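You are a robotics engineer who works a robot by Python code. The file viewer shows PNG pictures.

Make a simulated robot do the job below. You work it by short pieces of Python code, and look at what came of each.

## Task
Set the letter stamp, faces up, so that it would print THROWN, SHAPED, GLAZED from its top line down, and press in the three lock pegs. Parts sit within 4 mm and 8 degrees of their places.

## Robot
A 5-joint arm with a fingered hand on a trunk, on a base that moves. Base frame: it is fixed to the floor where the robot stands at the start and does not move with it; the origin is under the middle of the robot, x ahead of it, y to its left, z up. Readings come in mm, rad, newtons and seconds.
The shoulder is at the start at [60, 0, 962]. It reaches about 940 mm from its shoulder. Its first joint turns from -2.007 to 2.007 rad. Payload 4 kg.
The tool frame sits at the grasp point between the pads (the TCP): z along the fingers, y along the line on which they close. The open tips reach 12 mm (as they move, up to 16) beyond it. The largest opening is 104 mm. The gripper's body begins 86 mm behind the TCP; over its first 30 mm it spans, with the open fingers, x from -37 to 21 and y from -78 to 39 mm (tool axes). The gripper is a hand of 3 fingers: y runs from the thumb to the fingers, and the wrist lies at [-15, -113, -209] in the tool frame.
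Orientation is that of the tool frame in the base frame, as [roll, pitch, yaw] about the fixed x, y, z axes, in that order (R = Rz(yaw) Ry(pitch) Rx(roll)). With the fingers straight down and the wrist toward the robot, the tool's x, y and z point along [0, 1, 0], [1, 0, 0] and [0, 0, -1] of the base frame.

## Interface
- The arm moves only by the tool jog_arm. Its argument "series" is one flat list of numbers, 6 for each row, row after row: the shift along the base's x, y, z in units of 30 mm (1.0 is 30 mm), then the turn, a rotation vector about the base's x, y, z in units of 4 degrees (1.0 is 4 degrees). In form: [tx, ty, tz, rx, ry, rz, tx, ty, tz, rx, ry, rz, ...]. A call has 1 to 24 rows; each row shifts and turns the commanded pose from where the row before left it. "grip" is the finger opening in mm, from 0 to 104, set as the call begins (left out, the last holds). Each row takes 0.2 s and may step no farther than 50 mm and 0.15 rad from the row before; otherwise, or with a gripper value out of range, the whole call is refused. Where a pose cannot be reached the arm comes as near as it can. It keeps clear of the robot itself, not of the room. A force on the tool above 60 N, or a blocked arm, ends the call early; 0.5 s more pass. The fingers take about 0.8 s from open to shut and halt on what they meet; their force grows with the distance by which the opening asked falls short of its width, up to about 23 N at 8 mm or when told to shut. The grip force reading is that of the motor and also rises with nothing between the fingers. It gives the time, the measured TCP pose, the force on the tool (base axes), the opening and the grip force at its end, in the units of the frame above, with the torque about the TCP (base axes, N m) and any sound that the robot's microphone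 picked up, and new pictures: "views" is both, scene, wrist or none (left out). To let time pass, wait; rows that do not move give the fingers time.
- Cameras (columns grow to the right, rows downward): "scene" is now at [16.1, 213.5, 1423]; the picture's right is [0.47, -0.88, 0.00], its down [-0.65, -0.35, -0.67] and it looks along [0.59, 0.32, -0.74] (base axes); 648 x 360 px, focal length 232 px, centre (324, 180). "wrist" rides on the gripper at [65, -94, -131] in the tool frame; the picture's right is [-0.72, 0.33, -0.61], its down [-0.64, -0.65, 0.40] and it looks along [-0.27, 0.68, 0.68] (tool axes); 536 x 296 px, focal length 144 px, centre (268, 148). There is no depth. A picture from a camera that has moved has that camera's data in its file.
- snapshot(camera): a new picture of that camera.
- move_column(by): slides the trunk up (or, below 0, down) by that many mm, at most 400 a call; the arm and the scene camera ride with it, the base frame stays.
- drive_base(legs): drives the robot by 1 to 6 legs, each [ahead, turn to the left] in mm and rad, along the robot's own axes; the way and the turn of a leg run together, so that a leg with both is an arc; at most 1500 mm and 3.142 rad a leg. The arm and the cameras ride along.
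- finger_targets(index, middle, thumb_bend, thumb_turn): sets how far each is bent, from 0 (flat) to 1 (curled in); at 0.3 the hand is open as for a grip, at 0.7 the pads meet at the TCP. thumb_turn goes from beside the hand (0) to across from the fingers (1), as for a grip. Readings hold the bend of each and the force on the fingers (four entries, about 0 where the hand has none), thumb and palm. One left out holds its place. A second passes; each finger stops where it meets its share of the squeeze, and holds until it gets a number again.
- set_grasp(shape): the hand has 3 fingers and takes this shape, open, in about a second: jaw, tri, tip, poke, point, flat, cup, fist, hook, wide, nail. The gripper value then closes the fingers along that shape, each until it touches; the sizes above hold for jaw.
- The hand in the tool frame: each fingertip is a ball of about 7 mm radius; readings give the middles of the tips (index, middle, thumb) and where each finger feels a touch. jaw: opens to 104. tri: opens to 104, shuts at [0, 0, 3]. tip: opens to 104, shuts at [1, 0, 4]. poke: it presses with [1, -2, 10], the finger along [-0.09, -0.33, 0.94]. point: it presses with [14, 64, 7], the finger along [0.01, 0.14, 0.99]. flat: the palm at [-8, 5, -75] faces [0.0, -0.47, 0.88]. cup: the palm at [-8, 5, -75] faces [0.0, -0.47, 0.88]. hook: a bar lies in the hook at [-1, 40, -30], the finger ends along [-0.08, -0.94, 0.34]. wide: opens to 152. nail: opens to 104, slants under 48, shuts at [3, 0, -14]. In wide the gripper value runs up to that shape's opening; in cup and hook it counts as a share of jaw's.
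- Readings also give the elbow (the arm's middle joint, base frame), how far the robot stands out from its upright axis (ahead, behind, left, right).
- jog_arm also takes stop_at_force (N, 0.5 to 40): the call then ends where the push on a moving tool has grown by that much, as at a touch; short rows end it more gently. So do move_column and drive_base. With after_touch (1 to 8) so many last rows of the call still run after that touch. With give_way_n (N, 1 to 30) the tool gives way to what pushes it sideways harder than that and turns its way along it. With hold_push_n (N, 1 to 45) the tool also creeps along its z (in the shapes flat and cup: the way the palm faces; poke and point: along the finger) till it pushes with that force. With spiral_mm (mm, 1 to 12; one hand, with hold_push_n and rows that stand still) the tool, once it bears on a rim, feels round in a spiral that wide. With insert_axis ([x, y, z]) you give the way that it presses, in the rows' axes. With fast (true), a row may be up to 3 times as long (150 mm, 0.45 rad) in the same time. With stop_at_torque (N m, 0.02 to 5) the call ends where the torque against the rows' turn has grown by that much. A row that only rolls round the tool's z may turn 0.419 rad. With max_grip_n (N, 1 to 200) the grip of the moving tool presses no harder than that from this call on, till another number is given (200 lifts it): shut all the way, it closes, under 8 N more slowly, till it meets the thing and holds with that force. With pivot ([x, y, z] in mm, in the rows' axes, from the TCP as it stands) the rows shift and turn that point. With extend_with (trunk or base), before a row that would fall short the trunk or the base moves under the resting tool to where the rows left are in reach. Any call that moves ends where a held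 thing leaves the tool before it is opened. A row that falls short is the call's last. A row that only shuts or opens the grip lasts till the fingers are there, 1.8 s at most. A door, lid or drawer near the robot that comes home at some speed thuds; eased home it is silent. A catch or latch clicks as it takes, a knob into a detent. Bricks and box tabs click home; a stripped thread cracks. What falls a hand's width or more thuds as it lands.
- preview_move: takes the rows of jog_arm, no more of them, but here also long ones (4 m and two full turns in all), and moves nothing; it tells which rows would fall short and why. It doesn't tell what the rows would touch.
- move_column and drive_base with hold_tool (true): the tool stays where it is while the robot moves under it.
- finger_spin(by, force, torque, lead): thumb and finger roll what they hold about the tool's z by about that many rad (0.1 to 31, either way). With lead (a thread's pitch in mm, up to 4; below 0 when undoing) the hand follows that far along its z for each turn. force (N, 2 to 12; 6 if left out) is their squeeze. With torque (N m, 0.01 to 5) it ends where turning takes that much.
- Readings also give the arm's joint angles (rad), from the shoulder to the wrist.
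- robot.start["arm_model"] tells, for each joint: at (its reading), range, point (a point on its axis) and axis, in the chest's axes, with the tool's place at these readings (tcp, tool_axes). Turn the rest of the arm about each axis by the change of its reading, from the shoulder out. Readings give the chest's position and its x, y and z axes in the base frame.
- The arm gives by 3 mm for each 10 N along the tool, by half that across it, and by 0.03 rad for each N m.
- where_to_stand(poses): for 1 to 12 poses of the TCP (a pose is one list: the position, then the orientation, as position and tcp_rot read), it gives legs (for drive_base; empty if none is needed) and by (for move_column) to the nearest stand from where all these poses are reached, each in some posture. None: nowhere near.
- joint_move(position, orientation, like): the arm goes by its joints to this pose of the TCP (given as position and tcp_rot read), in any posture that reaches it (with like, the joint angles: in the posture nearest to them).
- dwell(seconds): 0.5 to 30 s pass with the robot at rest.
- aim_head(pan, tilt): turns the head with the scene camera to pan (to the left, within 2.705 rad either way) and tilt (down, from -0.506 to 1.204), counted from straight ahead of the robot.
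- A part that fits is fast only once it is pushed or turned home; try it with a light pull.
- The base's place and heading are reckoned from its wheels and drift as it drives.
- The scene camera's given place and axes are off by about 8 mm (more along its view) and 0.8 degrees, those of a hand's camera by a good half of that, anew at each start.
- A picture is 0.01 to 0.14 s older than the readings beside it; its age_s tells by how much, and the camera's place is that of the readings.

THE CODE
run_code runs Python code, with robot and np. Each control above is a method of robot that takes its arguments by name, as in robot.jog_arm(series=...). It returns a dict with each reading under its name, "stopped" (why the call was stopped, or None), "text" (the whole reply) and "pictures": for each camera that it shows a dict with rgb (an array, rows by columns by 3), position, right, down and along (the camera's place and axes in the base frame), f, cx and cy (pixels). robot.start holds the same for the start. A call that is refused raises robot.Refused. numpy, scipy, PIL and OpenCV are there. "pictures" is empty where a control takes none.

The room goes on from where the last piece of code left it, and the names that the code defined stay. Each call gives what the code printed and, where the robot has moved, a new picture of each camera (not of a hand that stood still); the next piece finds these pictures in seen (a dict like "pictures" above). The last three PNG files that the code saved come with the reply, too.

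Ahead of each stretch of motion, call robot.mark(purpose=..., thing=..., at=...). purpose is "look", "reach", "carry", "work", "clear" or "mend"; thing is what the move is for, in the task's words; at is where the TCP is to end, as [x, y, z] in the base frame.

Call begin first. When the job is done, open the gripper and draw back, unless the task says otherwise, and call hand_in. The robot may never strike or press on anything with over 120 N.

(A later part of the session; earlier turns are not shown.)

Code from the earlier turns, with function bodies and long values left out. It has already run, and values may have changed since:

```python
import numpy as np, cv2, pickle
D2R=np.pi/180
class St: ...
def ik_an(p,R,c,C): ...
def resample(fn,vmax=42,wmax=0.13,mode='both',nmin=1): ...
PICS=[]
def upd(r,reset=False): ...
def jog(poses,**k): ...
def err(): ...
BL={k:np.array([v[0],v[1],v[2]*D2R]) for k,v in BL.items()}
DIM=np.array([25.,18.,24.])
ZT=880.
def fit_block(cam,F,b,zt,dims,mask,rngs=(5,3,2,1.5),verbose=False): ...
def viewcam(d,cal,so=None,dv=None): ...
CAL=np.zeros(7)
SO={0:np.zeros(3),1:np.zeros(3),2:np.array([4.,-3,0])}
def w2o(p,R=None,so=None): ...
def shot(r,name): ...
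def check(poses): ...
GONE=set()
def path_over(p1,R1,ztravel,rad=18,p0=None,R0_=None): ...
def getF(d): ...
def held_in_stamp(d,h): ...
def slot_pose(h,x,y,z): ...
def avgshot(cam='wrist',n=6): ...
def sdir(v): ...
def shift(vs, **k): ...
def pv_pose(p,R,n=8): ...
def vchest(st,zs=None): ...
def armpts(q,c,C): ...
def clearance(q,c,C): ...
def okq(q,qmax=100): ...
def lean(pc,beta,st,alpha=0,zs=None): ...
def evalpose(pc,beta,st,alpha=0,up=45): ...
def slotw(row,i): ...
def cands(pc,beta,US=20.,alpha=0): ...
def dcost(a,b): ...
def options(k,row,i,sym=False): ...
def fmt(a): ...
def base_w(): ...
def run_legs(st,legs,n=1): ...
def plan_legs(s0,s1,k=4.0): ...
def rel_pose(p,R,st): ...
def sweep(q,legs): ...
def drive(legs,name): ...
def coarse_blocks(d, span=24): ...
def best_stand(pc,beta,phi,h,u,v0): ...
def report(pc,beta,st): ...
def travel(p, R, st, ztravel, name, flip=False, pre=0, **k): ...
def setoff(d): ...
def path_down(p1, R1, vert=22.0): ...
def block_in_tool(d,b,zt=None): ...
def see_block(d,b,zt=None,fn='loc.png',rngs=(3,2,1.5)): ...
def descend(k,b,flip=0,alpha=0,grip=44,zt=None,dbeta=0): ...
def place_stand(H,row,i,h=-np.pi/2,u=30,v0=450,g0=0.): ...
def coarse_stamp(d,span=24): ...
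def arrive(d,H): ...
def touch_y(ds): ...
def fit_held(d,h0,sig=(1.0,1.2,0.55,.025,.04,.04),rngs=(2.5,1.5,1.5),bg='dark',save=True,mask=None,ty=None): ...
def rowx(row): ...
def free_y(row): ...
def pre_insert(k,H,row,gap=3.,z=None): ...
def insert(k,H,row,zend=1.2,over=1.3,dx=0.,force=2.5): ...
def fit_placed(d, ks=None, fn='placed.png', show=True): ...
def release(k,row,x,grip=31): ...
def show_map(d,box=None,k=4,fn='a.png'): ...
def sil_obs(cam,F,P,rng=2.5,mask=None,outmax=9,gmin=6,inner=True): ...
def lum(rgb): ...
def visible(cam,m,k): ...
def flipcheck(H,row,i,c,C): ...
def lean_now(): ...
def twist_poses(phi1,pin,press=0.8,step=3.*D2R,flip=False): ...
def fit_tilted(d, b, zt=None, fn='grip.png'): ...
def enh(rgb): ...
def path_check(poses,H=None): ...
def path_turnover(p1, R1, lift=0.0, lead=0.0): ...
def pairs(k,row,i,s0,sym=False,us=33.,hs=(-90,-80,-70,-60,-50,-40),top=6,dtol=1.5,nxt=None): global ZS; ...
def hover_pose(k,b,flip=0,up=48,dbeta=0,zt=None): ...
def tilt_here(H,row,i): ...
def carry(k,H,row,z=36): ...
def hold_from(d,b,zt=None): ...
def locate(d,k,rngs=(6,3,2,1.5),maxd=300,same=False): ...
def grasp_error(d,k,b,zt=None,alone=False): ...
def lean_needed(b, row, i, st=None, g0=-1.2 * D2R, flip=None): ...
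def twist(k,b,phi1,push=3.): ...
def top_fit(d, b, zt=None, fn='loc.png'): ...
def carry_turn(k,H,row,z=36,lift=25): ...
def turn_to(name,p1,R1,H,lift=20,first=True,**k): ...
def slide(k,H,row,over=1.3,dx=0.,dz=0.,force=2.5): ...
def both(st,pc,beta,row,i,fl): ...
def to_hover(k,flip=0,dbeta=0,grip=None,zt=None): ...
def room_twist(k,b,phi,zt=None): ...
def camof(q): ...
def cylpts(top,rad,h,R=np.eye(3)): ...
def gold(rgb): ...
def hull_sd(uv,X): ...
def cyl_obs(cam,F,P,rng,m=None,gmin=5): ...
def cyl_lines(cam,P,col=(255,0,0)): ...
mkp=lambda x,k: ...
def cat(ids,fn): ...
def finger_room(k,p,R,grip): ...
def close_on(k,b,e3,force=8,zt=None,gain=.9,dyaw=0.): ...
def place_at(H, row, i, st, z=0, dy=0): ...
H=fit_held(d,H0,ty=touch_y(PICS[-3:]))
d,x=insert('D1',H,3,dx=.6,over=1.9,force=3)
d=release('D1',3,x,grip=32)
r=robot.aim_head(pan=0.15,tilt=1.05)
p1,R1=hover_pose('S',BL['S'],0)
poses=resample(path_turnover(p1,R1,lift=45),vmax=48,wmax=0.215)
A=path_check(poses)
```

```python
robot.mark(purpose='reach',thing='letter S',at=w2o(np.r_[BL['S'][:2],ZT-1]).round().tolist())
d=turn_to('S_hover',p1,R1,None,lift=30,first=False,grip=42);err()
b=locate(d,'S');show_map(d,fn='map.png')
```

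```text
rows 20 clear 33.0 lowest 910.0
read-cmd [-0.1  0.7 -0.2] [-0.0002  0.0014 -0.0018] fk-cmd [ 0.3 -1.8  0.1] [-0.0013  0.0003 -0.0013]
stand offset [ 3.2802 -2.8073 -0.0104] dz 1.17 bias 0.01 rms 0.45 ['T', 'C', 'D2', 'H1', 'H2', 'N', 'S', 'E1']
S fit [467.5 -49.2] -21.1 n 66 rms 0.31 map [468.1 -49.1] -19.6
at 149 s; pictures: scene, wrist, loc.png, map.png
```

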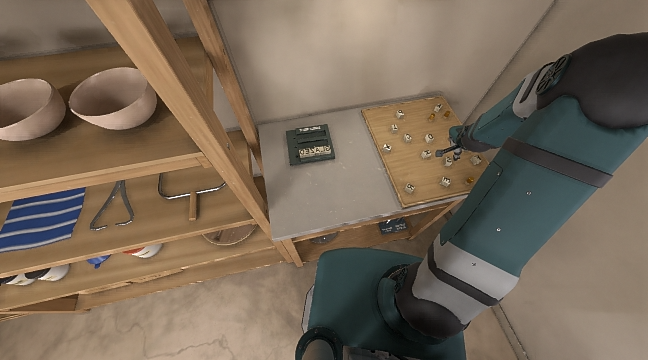

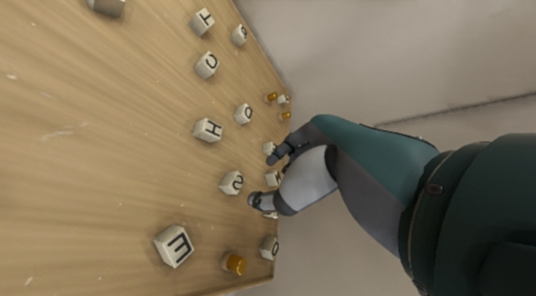

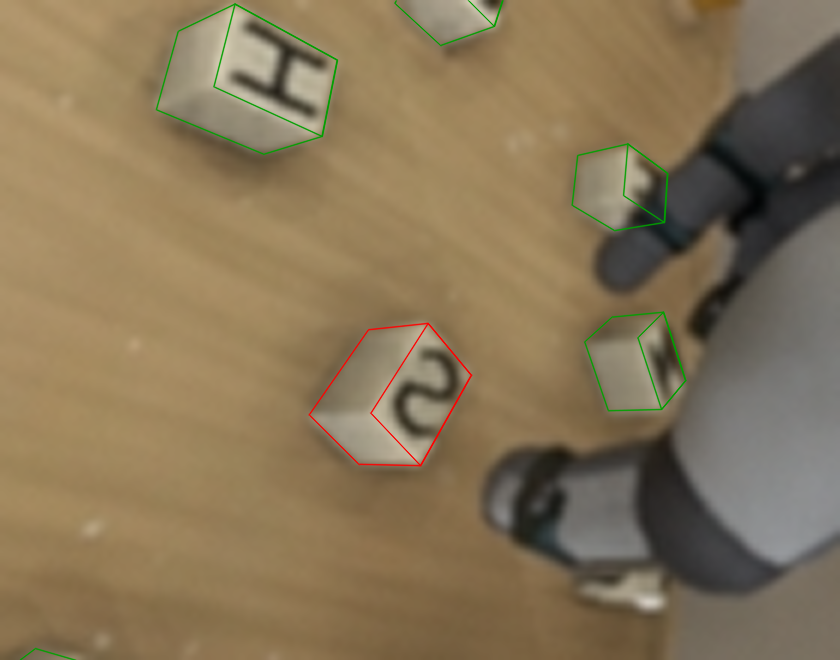

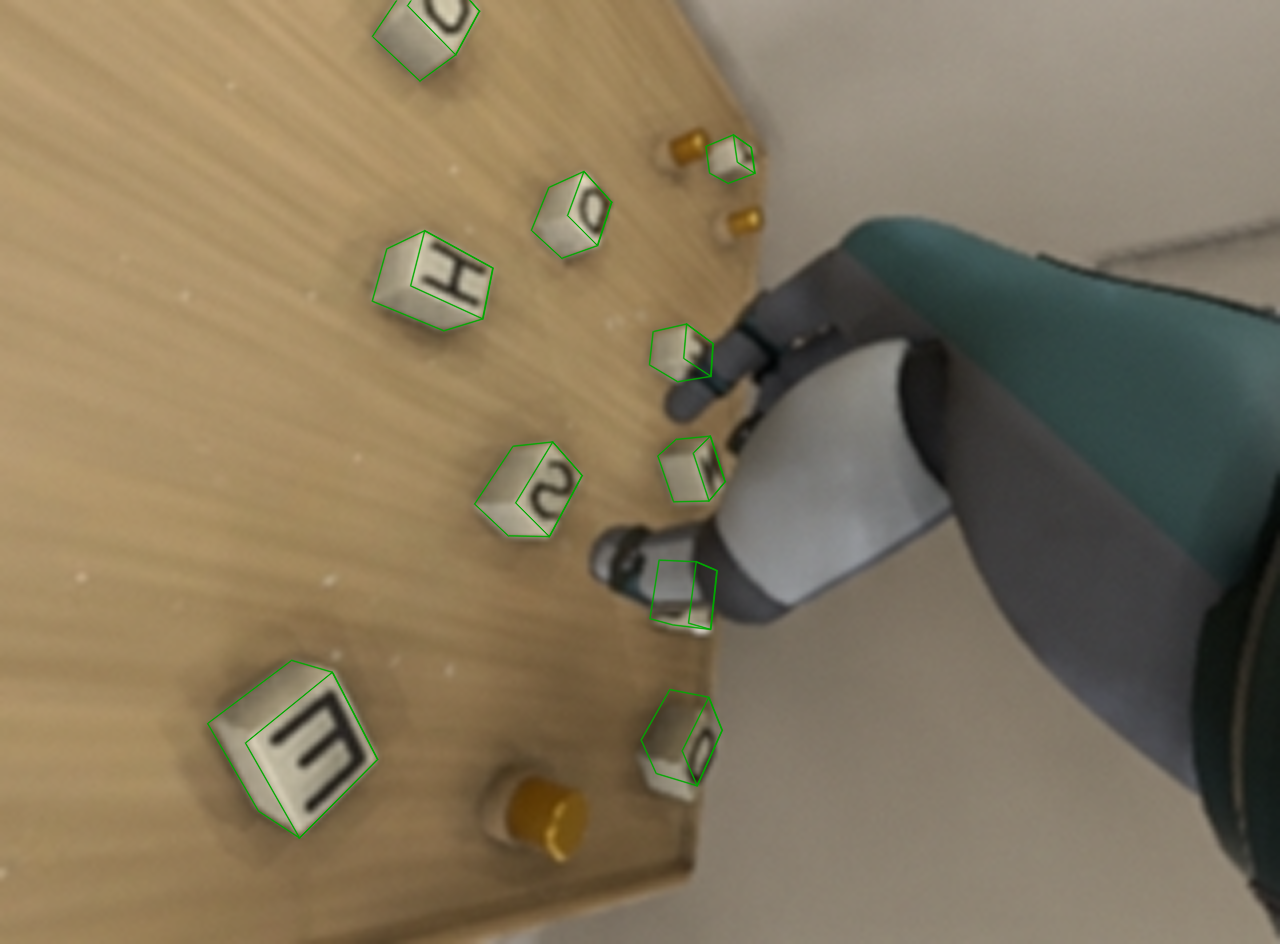

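```python
cam=viewcam(d,CAL,SO[d['stand']],d['dv']);F,m=getF(d)
for y0 in(-40,-20,0):
    bo,ob,e=fit_block(cam,F,np.array([388.,-168,y0*D2R]),ZT,DIM,m,rngs=(4,3,2,1.5));print(None if bo is None else (bo[:2].round(1),round(bo[2]/D2R,1),len(ob),round(e,2)))
BL['S']=b.copy()
d=descend('S',b,grip=42)
b,e3=grasp_error(d,'S',b)
```

```text
(array([ 389.9, -164.6]), np.float64(-36.2), 27, np.float64(0.26))
(array([ 389.9, -164.7]), np.float64(-35.8), 28, np.float64(0.28))
(array([ 389.4, -160.9]), np.float64(49.2), 15, np.float64(0.08))
read-cmd [-1.1 -0.3 -1.3] [-0.0049  0.0024  0.0022] fk-cmd [-0.9 -2.6 -1.1] [-0.0053  0.0006  0.0012]
stand offset [ 3.2824 -2.803  -0.0124] dz 1.35 bias 0.04 rms 0.34 ['C', 'D2', 'H1', 'S', 'E1']
S fit [467.  -49.1] -20.9 n 49 rms 0.3 map [467.5 -49.2] -21.1
pinch error (along, across, up) [1.   1.05 0.93] yaw 0.3 n 49 rms 0.3
at 150 s; pictures: scene, wrist, loc.png
```

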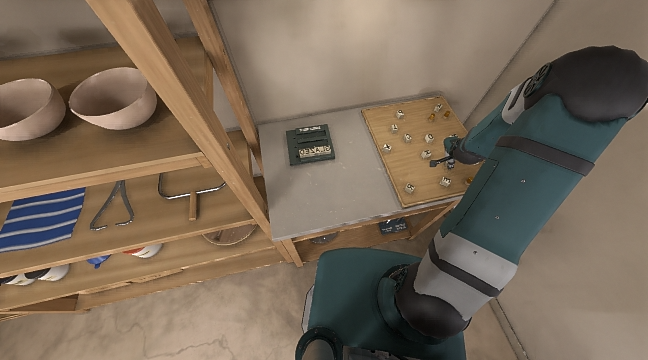

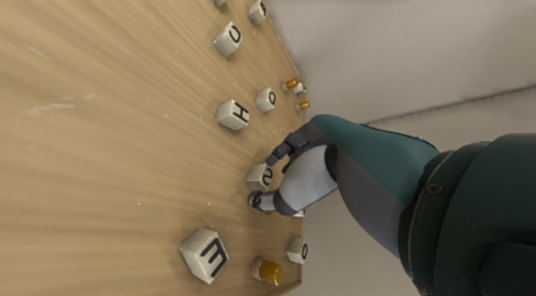

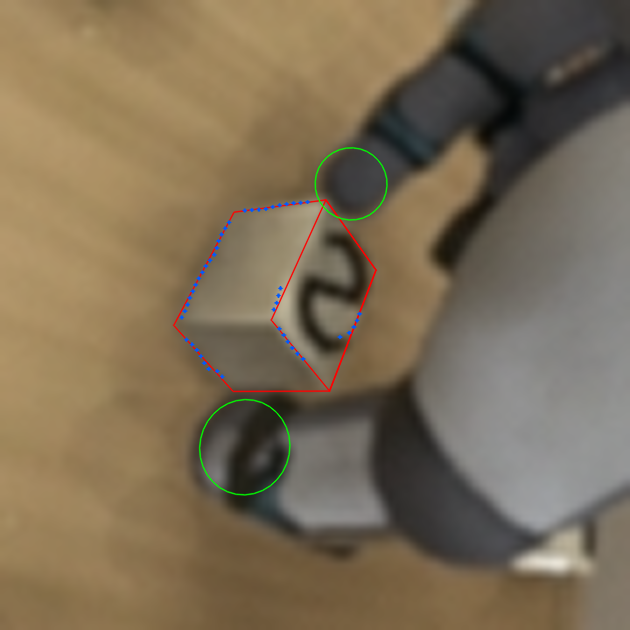

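```python
BL['O']=np.array([389.9,-164.6,-36*D2R])
d=close_on('S',b,e3,force=3.5)
b=top_fit(d,b)
ph,ob=lean_needed(b,2,0);print('need',ph/D2R,ob/D2R);room_twist('S',b,ph)
t=d['r']['touch'];assert t[0] and t[2] and abs(ob)<6*D2R
d,b2=twist('S',b,ph+.5*D2R)
b3=top_fit(d,b2);H0=hold_from(d,b3);tilt_here(H0,2,0)
```

```text
t 151.2 width 17.7 forces [2.5, 0.0, 0.0, 0.1, 2.3, 0.0] touch [[0.4, 10.6, 4.6], None, [0.1, -15.1, 2.8]] F [0.2, -0.1, 1.3]
block [467.  -48.9] -21.4 expected [467.  -49.1] -20.8 n 26 rms 0.2
need 4.75051892512348 0.4349928726478641
room at lean 5 [(44.8, 'E1'), (54.0, 'N'), (55.7, 'H1')]
lean -19.0 -> 5.3 turn -33.2 rows 10
['time_s: 153.7', 'position: [454.1, 126.7, 875.4]', 'wrist_force: [-0.7, -0.4, 2.7]', 'moment: [-0.01, 0.03, -0.03]', 'width: 18.2', 'finger_force: 2.9', 'finger forces: [3.6, 0.0, 0.1, 0.0, 3.8, 0.0]', 'fingertips: [[-0.8, 13.3, 3.5], [-9.0, -2.8, -52.4], [0.2, -18.4, 3.3]]', 'touch: [[0.5, 11.7, 3.3], -, [0.8, -15.0, 3.0]]'] sank 2.9
block [467.7 -48.8] -52.8 expected [467.  -48.9] -54.7 n 32 rms 0.38
top in tool [ 1.44 -1.65 -4.88] y before grip -2.45 axis [ 0.029  1.    -0.   ]
tilt at place -0.3 q (array([-0.43,  0.7 ,  1.93, -0.13,  0.14]), 106)
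at 154 s; pictures: scene, wrist, loc.png, grip.png
```

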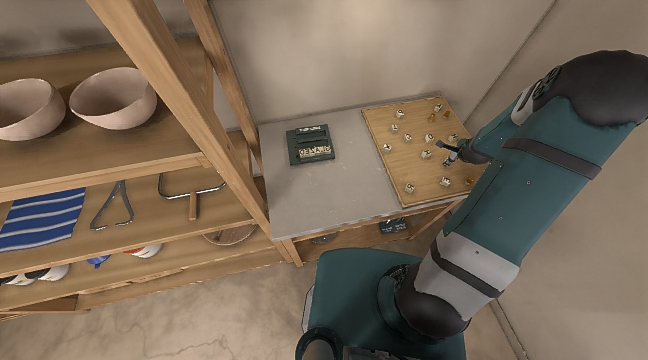

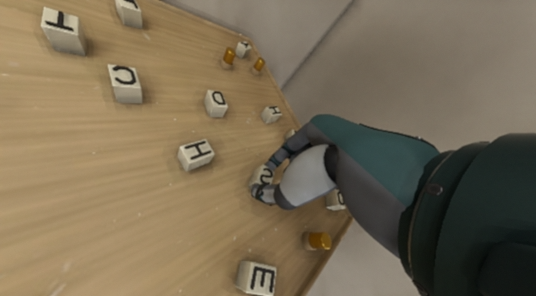

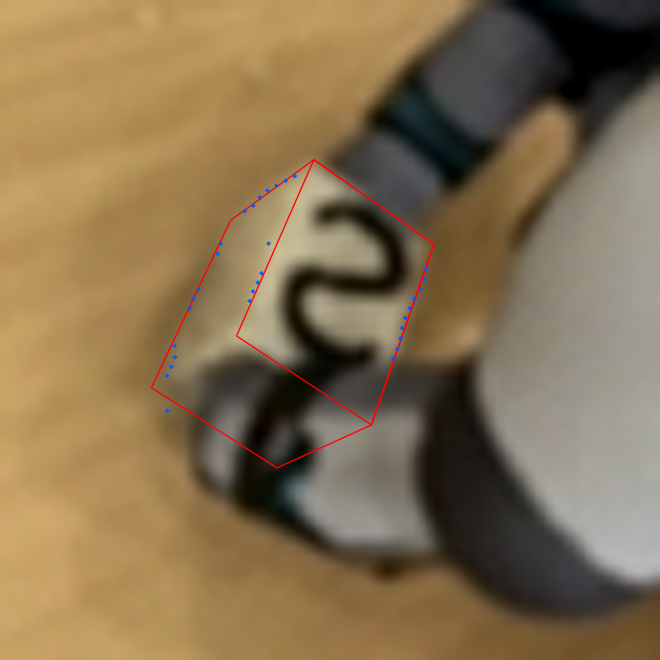

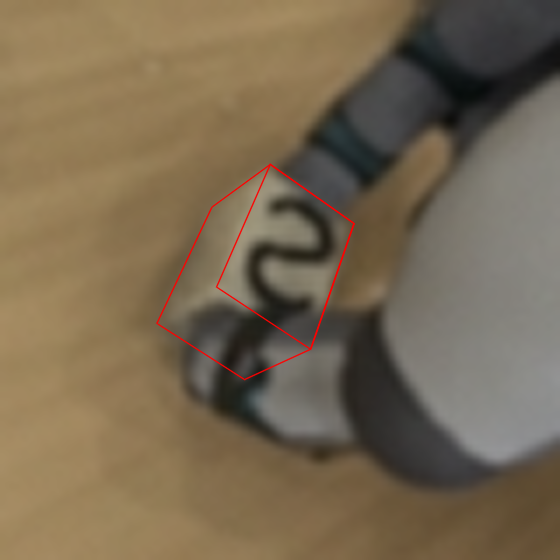

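```python
def carry(k,H,row,z=36,**kw):
    GONE.add(k);St.off=np.zeros(3)
    p1,R1,g=slot_pose(H,rowx(row),free_y(row)+9.5+5,z)
    robot.mark(purpose='carry',thing='letter '+k[0],at=(p1-[0,0,z]).round().tolist())
    poses=resample(path_over(p1,R1,p1[2]+8,rad=14),vmax=42);A=path_check(poses,H)
    if kw: poses=[(St.p.copy(),St.R.copy())]+poses
    assert check(poses) and A[:,0].min()>15
    r=jog(poses,views='wrist',**kw);assert r['stopped'] is None
    d=shot(r,k+'_above');arrive(d,H);return d
d=carry('S',H0,2,grip=0,max_grip_n=8)
H=fit_held(d,H0,ty=touch_y(PICS[-2:]));tilt_here(H,2,0)
```

```text
coarse [ 9.8  1.5 -1.5]
offset [ 2.9107 -2.3662 -0.0033] was [ 1.7824 -1.303  -0.0124] dz -0.57 rms 0.29 edges 9 holes 3
touch [[0.3, 12.1, 3.8], None, [-0.1, -14.2, 3.2]] width 15.8
held at [-1.7 15.4 36.1] [0.1 0.1 0.4]
held shift [0.08 0.03 0.36] turn deg [ 0.8  1.6 -0.1] bias 0.31 n 27 rms 0.14 bottom [ 0.02 -1.8  16.64] touch y [-1.35  0.38]
tilt at place 1.8 q (array([-0.42,  0.7 ,  1.93, -0.15,  0.16]), 107)
at 158 s; pictures: scene, wrist, stamp.png, held.png
```

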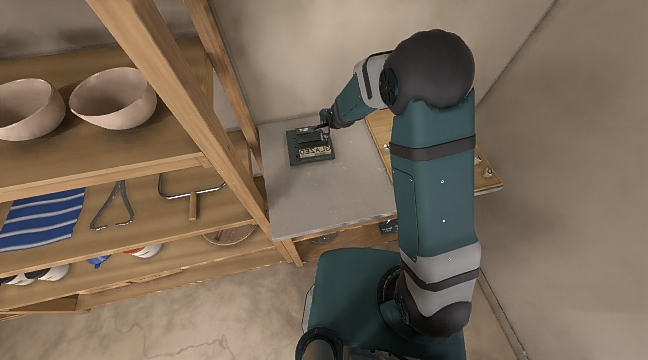

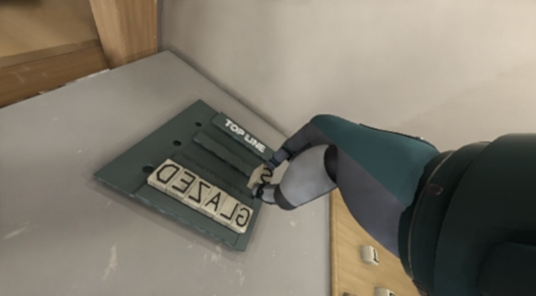

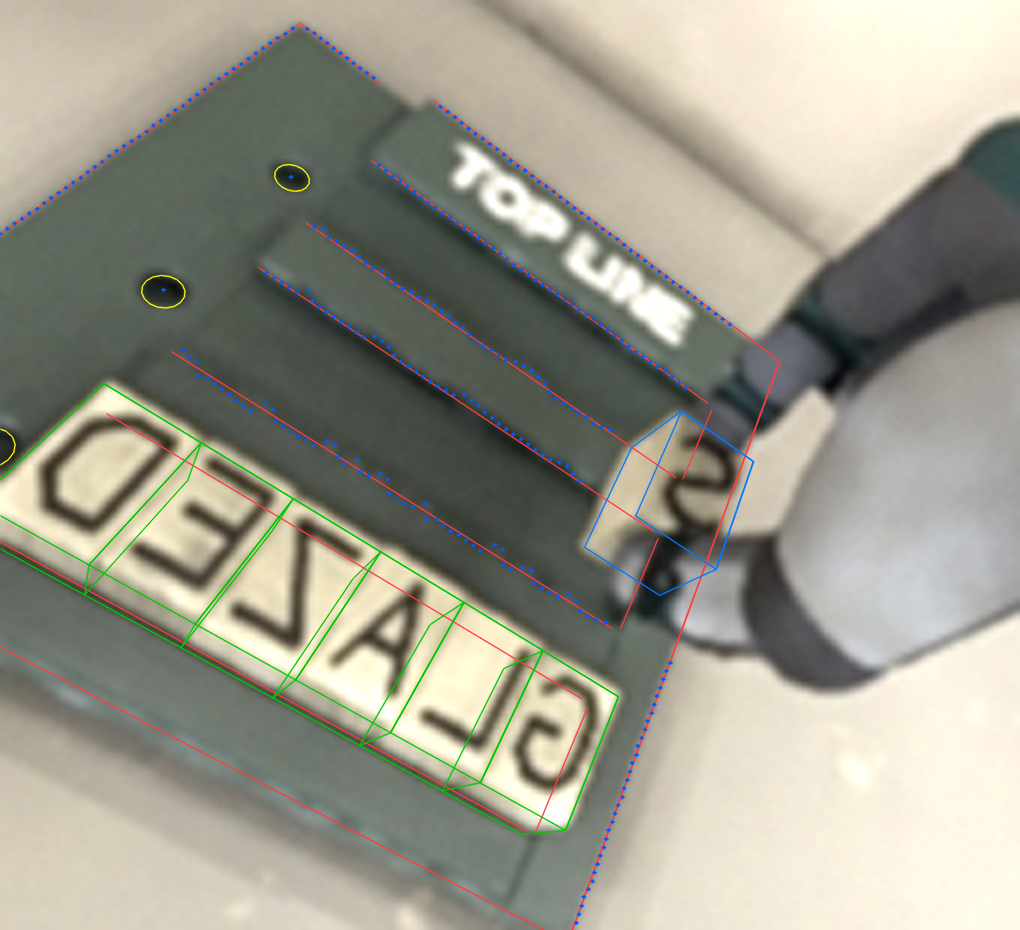

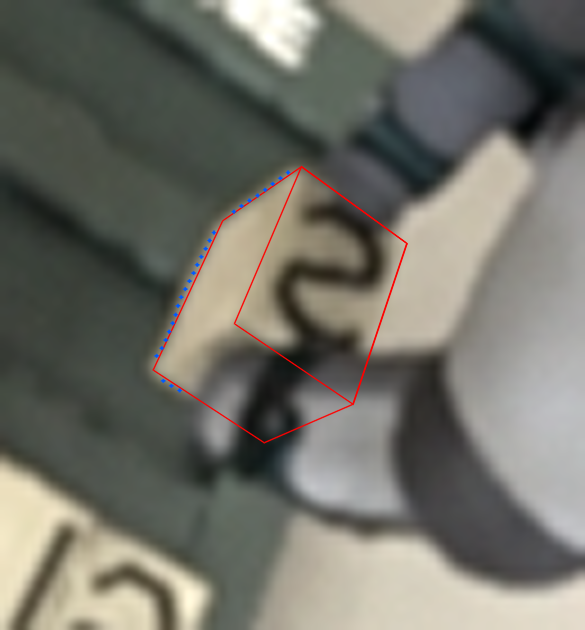

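```python
for dd in PICS[-60:]:
    r_=dd['r']
    if r_.get('touch'): print(dd['name'],r_['width'],r_['finger forces'][0],r_['finger forces'][4],r_['finger_force'],r_['bend'],r_['fingertips'][0],r_['fingertips'][2],r_['touch'][0],r_['touch'][2])
```

```text
G_grip 19.0 8.2 8.2 8.1 [0.62, 0.97, 0.61, 1.0] [1.1, 16.7, 3.5] [0.4, -19.9, 2.2] [0.5, 10.9, 4.1] [0.0, -15.0, 2.0]
G_above 19.4 8.2 8.1 7.9 [0.62, 1.0, 0.61, 1.0] [1.1, 16.7, 3.5] [0.6, -20.0, 2.7] [0.4, 11.9, 3.7] [1.0, -14.8, 4.0]
G_pre 19.4 8.1 8.1 8.2 [0.62, 1.0, 0.61, 1.0] [1.1, 16.7, 3.5] [0.6, -20.0, 2.7] [0.9, 10.5, 3.8] [1.4, -15.3, 3.7]
G_in 19.9 8.5 7.9 7.9 [0.61, 1.0, 0.61, 1.0] [0.1, 17.7, 4.6] [1.3, -18.6, 3.0] [1.5, 11.1, 4.1] [1.4, -15.1, 3.5]
G_in2 20.2 9.7 8.5 7.8 [0.62, 1.0, 0.6, 1.0] [0.3, 16.3, 4.0] [1.2, -19.8, 3.6] [0.1, 13.7, 5.4] [1.5, -13.7, 2.4]
G_slid 19.1 7.9 7.5 8.4 [0.62, 1.0, 0.61, 1.0] [0.5, 15.9, 3.2] [1.2, -19.8, 3.6] [0.9, 11.0, 3.7] [1.1, -13.9, 2.8]
L_grip 24.4 7.4 7.2 8.1 [0.61, 0.96, 0.62, 1.0] [1.0, 18.4, 4.3] [-0.8, -18.7, 3.4] [1.0, 14.0, 3.7] [1.4, -11.8, 2.9]
L_above 22.0 6.8 6.8 8.4 [0.61, 1.0, 0.62, 1.0] [0.3, 18.9, 4.5] [1.3, -19.2, 3.4] [-0.7, 14.3, 3.8] [1.5, -12.1, 3.0]
L_pre 22.0 6.8 6.8 8.3 [0.61, 1.0, 0.62, 1.0] [0.3, 18.9, 4.5] [1.3, -19.2, 3.4] [-0.3, 14.7, 3.9] [0.4, -12.2, 3.3]
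L_in 22.6 8.3 6.5 8.0 [0.61, 1.0, 0.62, 1.0] [0.3, 18.9, 4.5] [-0.2, -18.9, 2.9] [0.6, 13.6, 4.7] [0.7, -11.9, 3.4]
A2_grip2 22.6 4.8 4.8 3.5 [0.62, 0.95, 0.6, 1.0] [0.3, 17.6, 4.2] [-0.4, -19.9, 2.6] [-0.3, 12.6, 3.8] [0.3, -14.4, 2.7]
A2_twist 19.9 3.7 3.3 2.7 [0.61, 0.97, 0.61, 1.0] [0.3, 17.6, 4.2] [-0.4, -19.9, 2.6] [0.2, 12.8, 4.1] [-0.8, -14.1, 3.2]
A2_twist2 19.6 3.5 4.0 3.3 [0.61, 0.97, 0.61, 1.0] [0.3, 17.6, 4.2] [-0.4, -19.9, 2.6] [-0.3, 12.6, 3.5] [0.5, -13.7, 3.7]
A2_firm 21.7 8.5 8.3 7.7 [0.62, 0.99, 0.6, 1.0] [-0.7, 15.5, 3.8] [-0.4, -19.9, 2.6] [1.0, 11.8, 4.5] [-0.4, -14.2, 3.4]
A2_above 20.0 7.9 7.9 8.4 [0.62, 1.0, 0.61, 1.0] [0.4, 17.7, 4.0] [-0.4, -18.0, 3.5] [0.9, 12.5, 3.5] [0.3, -13.3, 2.9]
A2_pre 20.0 8.0 8.0 8.4 [0.62, 1.0, 0.61, 1.0] [0.4, 17.7, 4.0] [-0.4, -18.0, 3.5] [0.2, 11.5, 4.3] [0.3, -14.2, 3.1]
A2_in 20.4 8.1 7.7 7.8 [0.62, 1.0, 0.61, 1.0] [0.4, 17.7, 4.0] [-0.4, -18.0, 3.5] [-0.1, 11.8, 4.6] [-1.1, -14.0, 2.0]
Z_grip 23.3 6.6 6.5 8.1 [0.63, 0.96, 0.6, 1.0] [0.1, 16.1, 4.5] [1.1, -20.7, 3.3] [-0.1, 12.0, 3.1] [-0.1, -13.5, 3.2]
Z_above 22.4 6.5 6.6 8.0 [0.62, 1.0, 0.6, 1.0] [0.1, 16.1, 4.5] [1.1, -20.7, 3.3] [-0.1, 12.1, 4.2] [-0.1, -14.1, 3.4]
Z_pre 22.4 6.5 6.5 7.7 [0.62, 1.0, 0.6, 1.0] [0.1, 16.1, 4.5] [1.1, -20.7, 3.3] [0.0, 12.0, 3.2] [0.3, -13.7, 3.2]
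Z_in 22.3 7.5 6.5 8.0 [0.62, 1.0, 0.6, 1.0] [0.1, 16.1, 4.5] [1.1, -20.7, 3.3] [0.8, 12.5, 4.0] [0.5, -14.1, 3.3]
E2_grip 19.1 2.2 2.1 3.9 [0.6, 0.93, 0.61, 1.0] [0.0, 18.8, 4.1] [0.4, -20.2, 3.3] [-0.8, 11.7, 5.3] [0.7, -14.9, 2.9]
E2_twist 17.0 4.8 4.8 2.9 [0.61, 0.97, 0.62, 1.0] [-0.3, 16.9, 5.2] [0.4, -20.2, 3.3] [-0.7, 12.4, 5.3] [0.1, -15.0, 4.5]
E2_above 18.6 8.3 8.3 7.8 [0.62, 1.0, 0.62, 1.0] [0.5, 16.2, 3.1] [0.6, -19.8, 3.0] [-0.2, 12.0, 3.9] [1.3, -14.0, 3.1]
E2_pre 18.6 8.2 8.3 7.6 [0.62, 1.0, 0.62, 1.0] [0.5, 16.2, 3.1] [0.6, -19.8, 3.0] [0.0, 12.5, 4.1] [1.1, -14.0, 2.8]
E2_in 19.0 8.4 9.0 8.3 [0.62, 1.0, 0.62, 1.0] [1.3, 16.4, 4.1] [0.6, -19.8, 3.0] [0.0, 12.0, 4.6] [0.7, -14.5, 2.4]
E2_in 19.0 8.4 9.0 7.9 [0.62, 1.0, 0.62, 1.0] [1.3, 16.4, 4.1] [0.6, -19.8, 3.0] [-0.3, 11.9, 3.2] [1.4, -15.6, 2.8]
D1_grip 19.9 3.8 3.7 2.7 [0.6, 0.96, 0.62, 1.0] [-0.1, 18.0, 4.3] [0.2, -19.1, 3.3] [0.1, 13.3, 4.0] [-1.3, -13.1, 2.9]
D1_twist 19.5 3.9 3.8 3.7 [0.6, 0.97, 0.62, 1.0] [-0.1, 18.0, 4.3] [-1.0, -19.0, 3.3] [0.5, 13.4, 4.9] [-1.0, -13.1, 3.1]
D1_turned 22.1 7.2 7.3 7.9 [0.61, 1.0, 0.62, 1.0] [-0.1, 18.0, 4.3] [0.5, -17.5, 3.8] [0.6, 13.6, 4.9] [-0.4, -13.3, 3.3]
D1_above 22.1 7.2 7.3 8.2 [0.61, 1.0, 0.62, 1.0] [-0.1, 18.0, 4.3] [0.5, -17.5, 3.8] [0.3, 13.4, 4.1] [0.0, -13.3, 3.9]
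D1_pre 22.1 7.3 7.3 8.1 [0.61, 1.0, 0.62, 1.0] [-0.1, 18.0, 4.3] [0.5, -17.5, 3.8] [1.1, 13.5, 4.5] [-0.1, -12.9, 2.9]
D1_in 21.8 7.6 7.6 8.4 [0.61, 1.0, 0.62, 1.0] [-0.1, 18.0, 4.3] [0.5, -17.5, 3.8] [-0.7, 14.4, 4.1] [-0.4, -12.2, 3.3]
S_grip 17.7 2.5 2.3 3.9 [0.61, 0.93, 0.61, 1.0] [0.0, 15.4, 5.0] [0.2, -21.6, 3.6] [0.4, 10.6, 4.6] [0.1, -15.1, 2.8]
S_twist 18.2 3.6 3.8 2.9 [0.64, 0.97, 0.62, 1.0] [-0.8, 13.3, 3.5] [0.2, -18.4, 3.3] [0.5, 11.7, 3.3] [0.8, -15.0, 3.0]
S_above 15.8 7.5 7.5 8.1 [0.63, 1.0, 0.62, 1.0] [-0.8, 13.3, 3.5] [0.1, -17.8, 2.4] [0.3, 12.1, 3.8] [-0.1, -14.2, 3.2]
at 158 s; pictures: none, as the robot has not moved
```

```python
d=pre_insert('S',H,2,gap=3.5)
H=fit_held(d,H,ty=touch_y(PICS[-3:]));d['held']=H;print('held at',*[x.round(1) for x in held_in_stamp(d,H)])
```

```text
read-cmd [ 0.7 -1.1 -2. ] [-0.0027 -0.0019  0.0015] fk-cmd [ 0.8 -1.2 -1.6] [ 0.0001 -0.0038 -0.0007]
offset [ 2.366  -2.0922 -0.0046] was [ 2.9107 -2.3662 -0.0033] dz -0.6 rms 0.26 edges 9 holes 3
held at [-0.  12.4  8.7] [ 1.9 -0.2 -0.1] aim 0.0 13.0 F [-0.19  0.38  0.  ] [[-0.3, 12.0, 3.3], None, [-0.2, -14.5, 2.8]]
held shift [0.02 0.22 0.22] turn deg [0.4 0.5 0.9] bias 0.21 n 33 rms 0.17 bottom [ 0.18 -1.7  16.87] touch y [-1.32  0.33]
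held at [ 0.1 12.6  8.5] [ 2.4  0.3 -0.9]
at 158 s; pictures: scene, wrist, stamp.png, held.png
```

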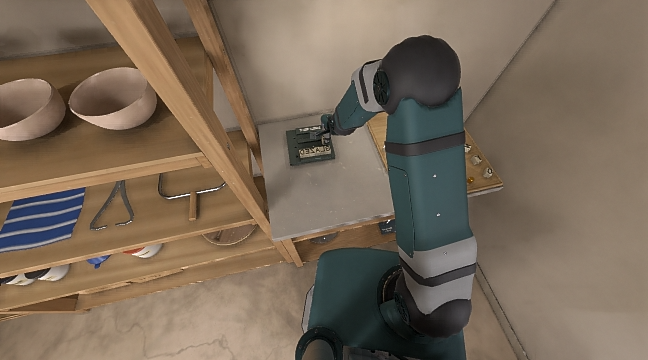

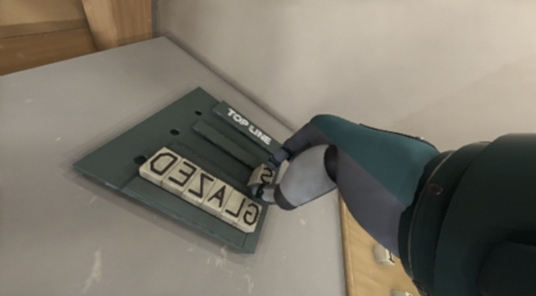

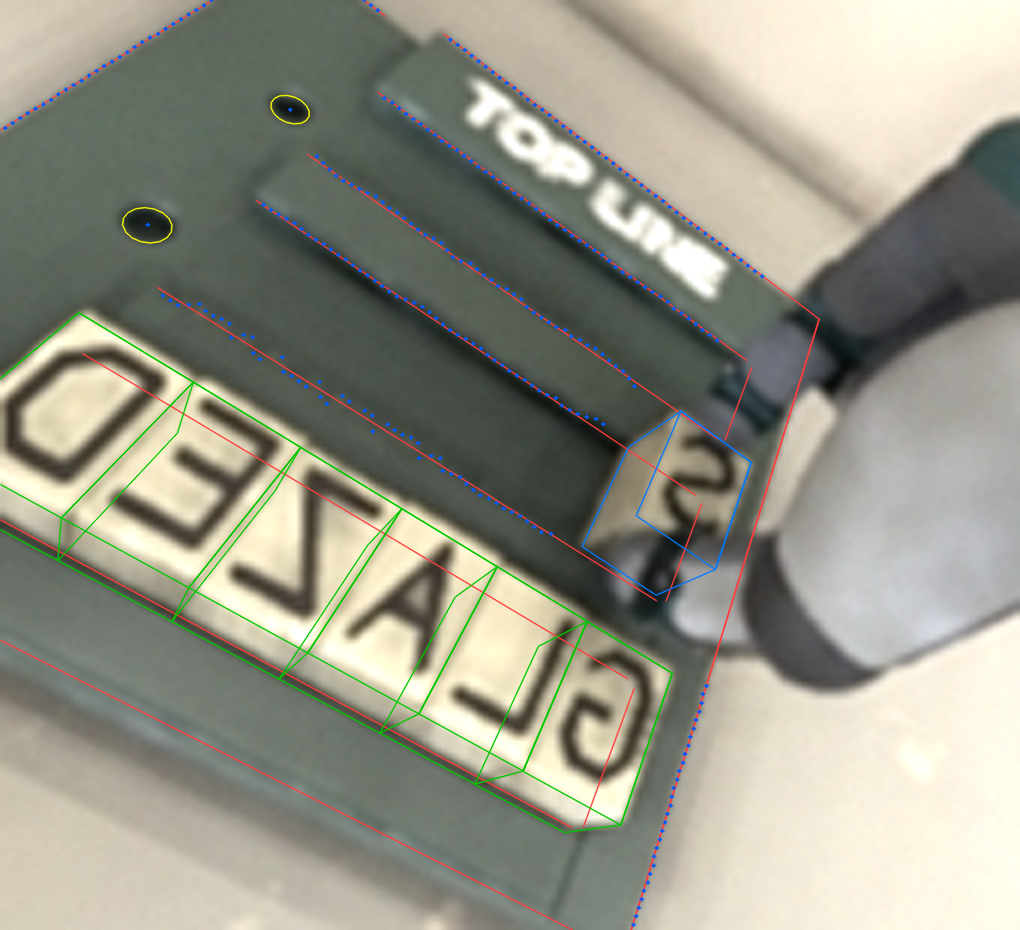

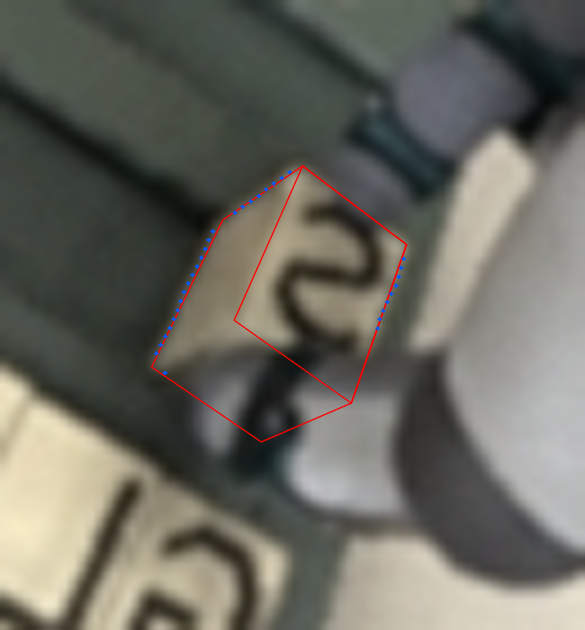

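```python
d,x=insert('S',H,2,zend=2.1,dx=1.3,over=1.3)
```

```text
!! stopped in row 4: the force on the tool changed by as much as was asked; the commanded pose now lies on the row's line, as far along as the tool got ["stopped in row 4: the force on the tool changed by as much as was asked; the commanded pose now lies on the row's line, as far along as the tool got"]
offset [ 2.024  -2.9065 -0.0043] was [ 2.366  -2.0922 -0.0046] dz -0.08 rms 0.3 edges 9 holes 3
rows 6 held at [ 0.8 13.1  3.6] [ 1.7 -0.2  0. ] aim 1.3 9.5 F [-0.22 -0.66  0.3 ] [8.2, 0.1, 0.1, 0.0, 7.6, 0.1] [[0.4, 12.0, 4.3], None, [-0.2, -14.6, 2.7]]
at 160 s; pictures: scene, wrist, stamp.png
```

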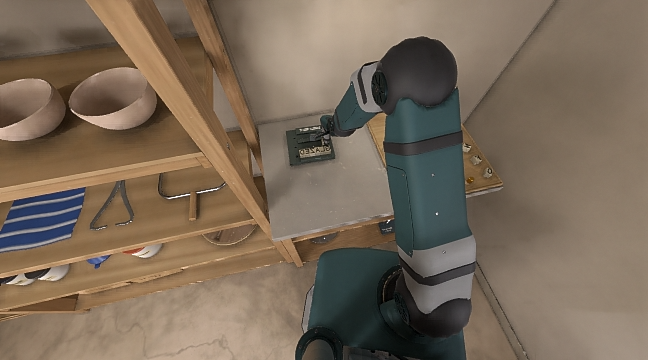

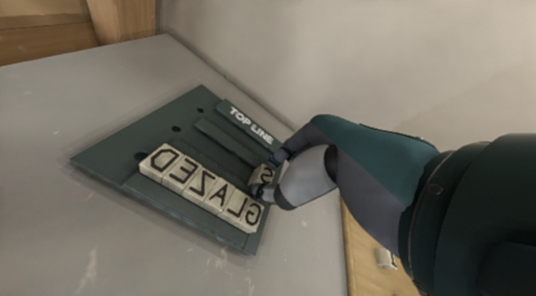

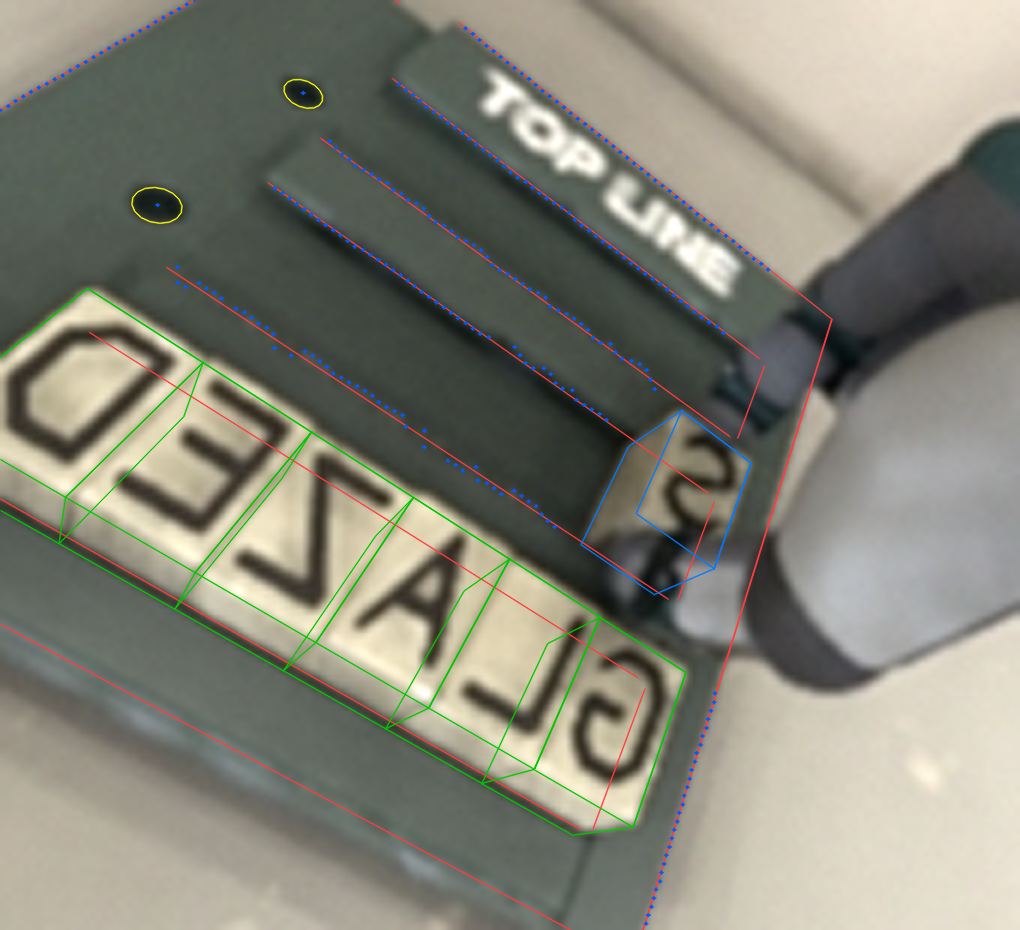

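```python
d,x=slide('S',H,2,over=1.0,dx=0.,dz=-.3)
```

```text
offset [ 2.2347 -2.51   -0.0033] was [ 2.024  -2.9065 -0.0043] dz 0.01 rms 0.26 edges 9 holes 2
rows 4 held at [1.4 9.4 2.7] [ 1.6 -0.2 -0.1] aim 9.5 F [ 0.98  0.41 -0.1 ] [8.6, 0.0, 0.0, 0.1, 7.5, 0.0] [[-0.1, 12.1, 4.1], None, [0.4, -13.7, 3.0]]
at 161 s; pictures: scene, wrist, stamp.png
```

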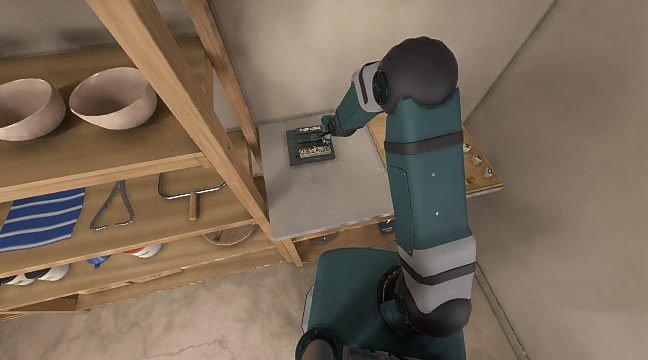

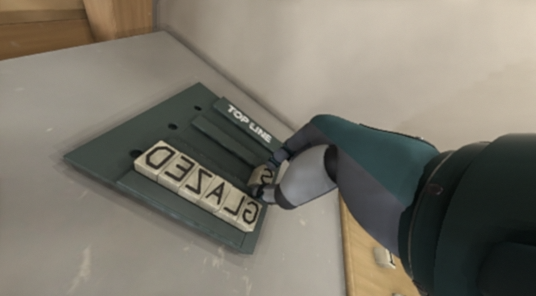

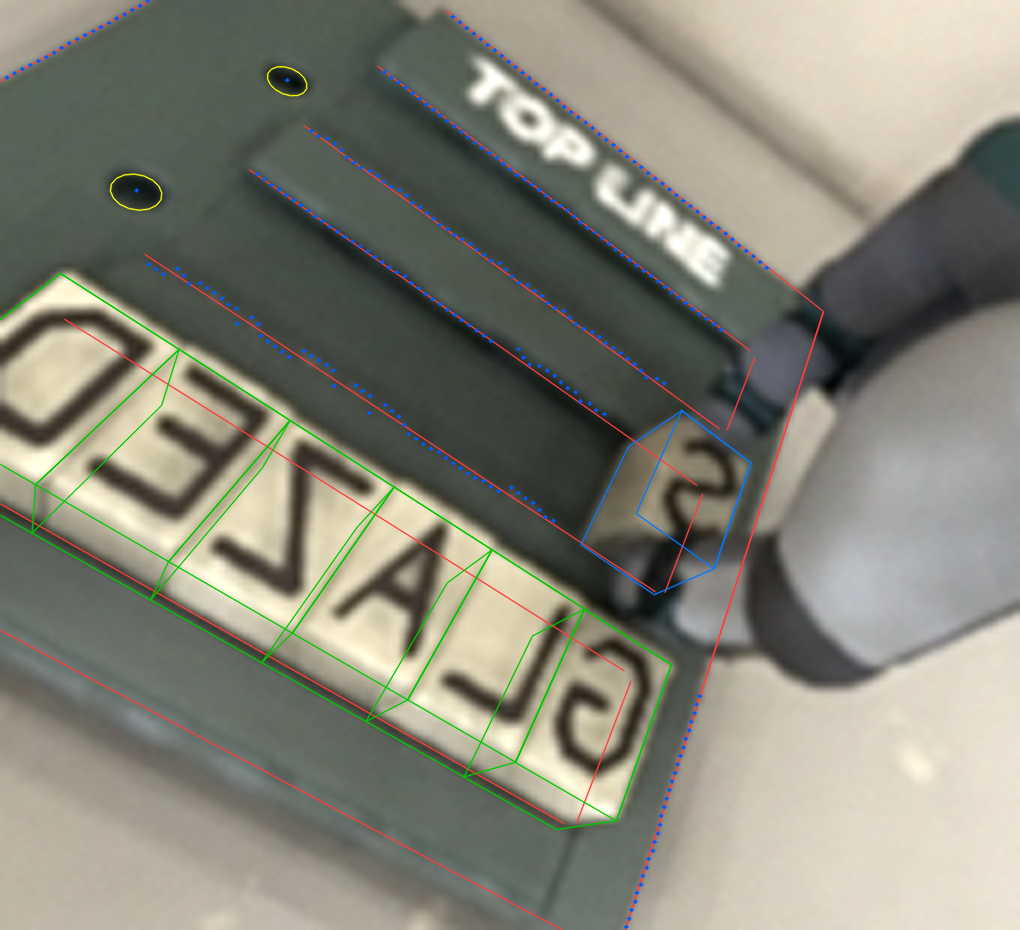

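```python
d=release('S',2,x,grip=29.5)
for k in('H1','H2'):
    for db in(0,6,10): print(k,db,end=' ');hover_pose(k,BL[k],0,dbeta=db*D2R)
```

```text
{'stopped': None, 'time_s': 162.9, 'width': 27.8, 'wrist_force': [0.3, -0.3, 0.0]}
offset [ 2.0617 -2.0845 -0.0026] was [ 2.2347 -2.51   -0.0033] dz 0.08 rms 0.27 edges 10 holes 3
S at [0.8 9.1] -0.2 n 49 was [0.  9.5]
H1 0 lean 40.8 room {36: [(42.9, 'D2'), (71.0, 'C'), (81.3, 'E1')], 44: [(41.9, 'D2'), (71.5, 'C'), (81.3, 'E1')]}
H1 6 lean 32.1 room {36: [(40.4, 'D2'), (73.6, 'C'), (86.2, 'E1')], 44: [(38.8, 'D2'), (74.4, 'C'), (86.2, 'E1')]}
H1 10 lean 27.3 room {36: [(38.7, 'D2'), (75.2, 'C'), (87.1, 'E1')], 44: [(36.9, 'D2'), (76.3, 'C'), (86.1, 'H2')]}
H2 0 lean 34.8 room {36: [(12.1, 'N'), (48.9, 'D2'), (71.7, 'F')], 44: [(12.1, 'N'), (46.3, 'D2'), (71.7, 'F')]}
H2 6 lean 27.3 room {36: [(17.0, 'N'), (50.6, 'D2'), (76.2, 'F')], 44: [(17.0, 'N'), (48.0, 'D2'), (76.2, 'F')]}
H2 10 lean 23.1 room {36: [(20.2, 'N'), (51.6, 'D2'), (79.2, 'F')], 44: [(20.2, 'N'), (49.2, 'D2'), (79.2, 'F')]}
at 163 s; pictures: scene, wrist, placed.png
```

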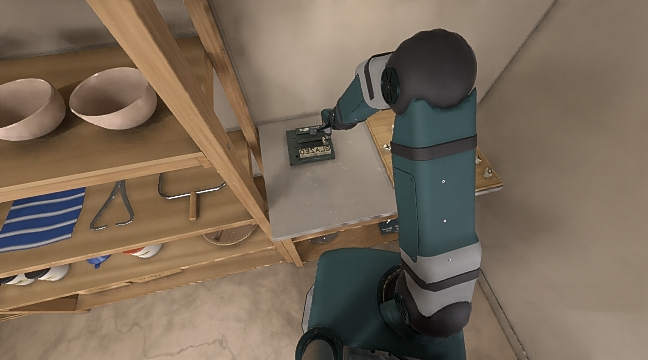

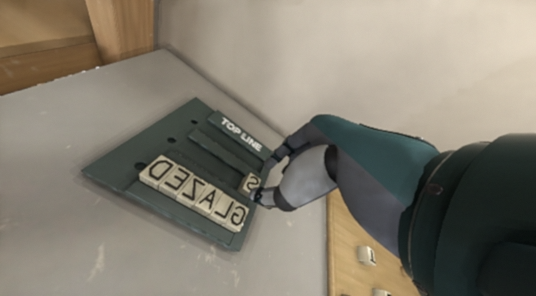

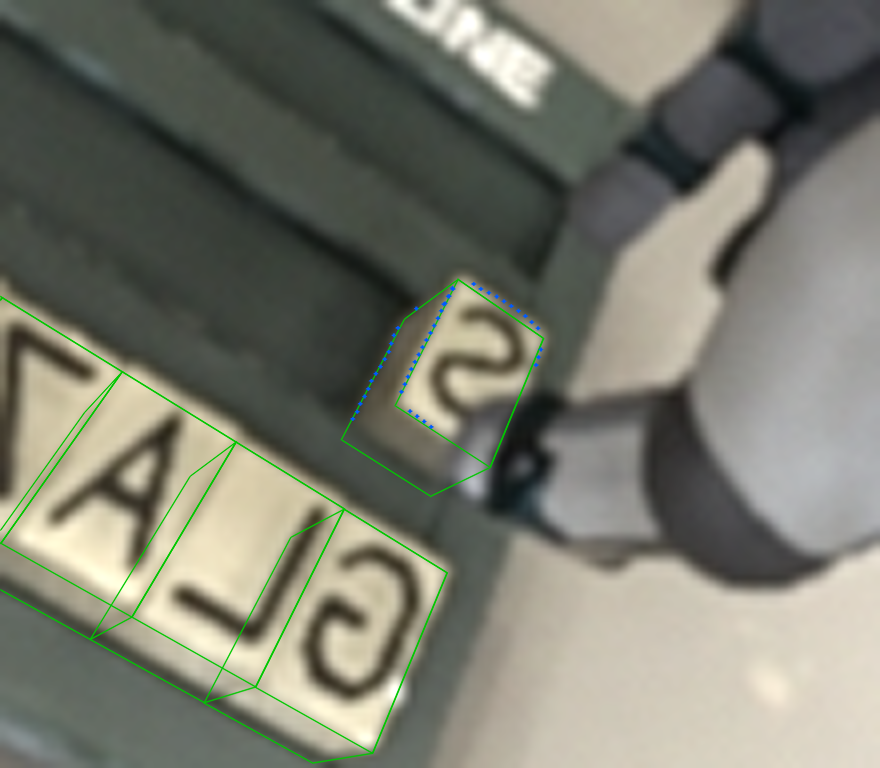

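```python
d,b=to_hover('H2',0,dbeta=7*D2R,grip=42);err()
```

```text
lean 26.2 room {36: [(17.8, 'N'), (50.9, 'D2'), (76.9, 'F')], 44: [(17.8, 'N'), (48.3, 'D2'), (76.9, 'F')]}
rows 15 clear 110.0 lowest 915.0
stand offset [ 3.8888 -1.89   -0.0062] dz 0.48 bias -0.01 rms 0.31 ['P', 'D2', 'H2', 'F']
H2 fit [ 564.  -124.3] -82.9 n 53 rms 0.23 map [ 564.1 -124.4] -83.9
read-cmd [ 0.   0.8 -0.9] [-0.0012  0.0008 -0.0015] fk-cmd [-0.3 -1.7 -0.4] [-0.0006  0.0004 -0.0018]
at 166 s; pictures: scene, wrist, loc.png, map.png
```

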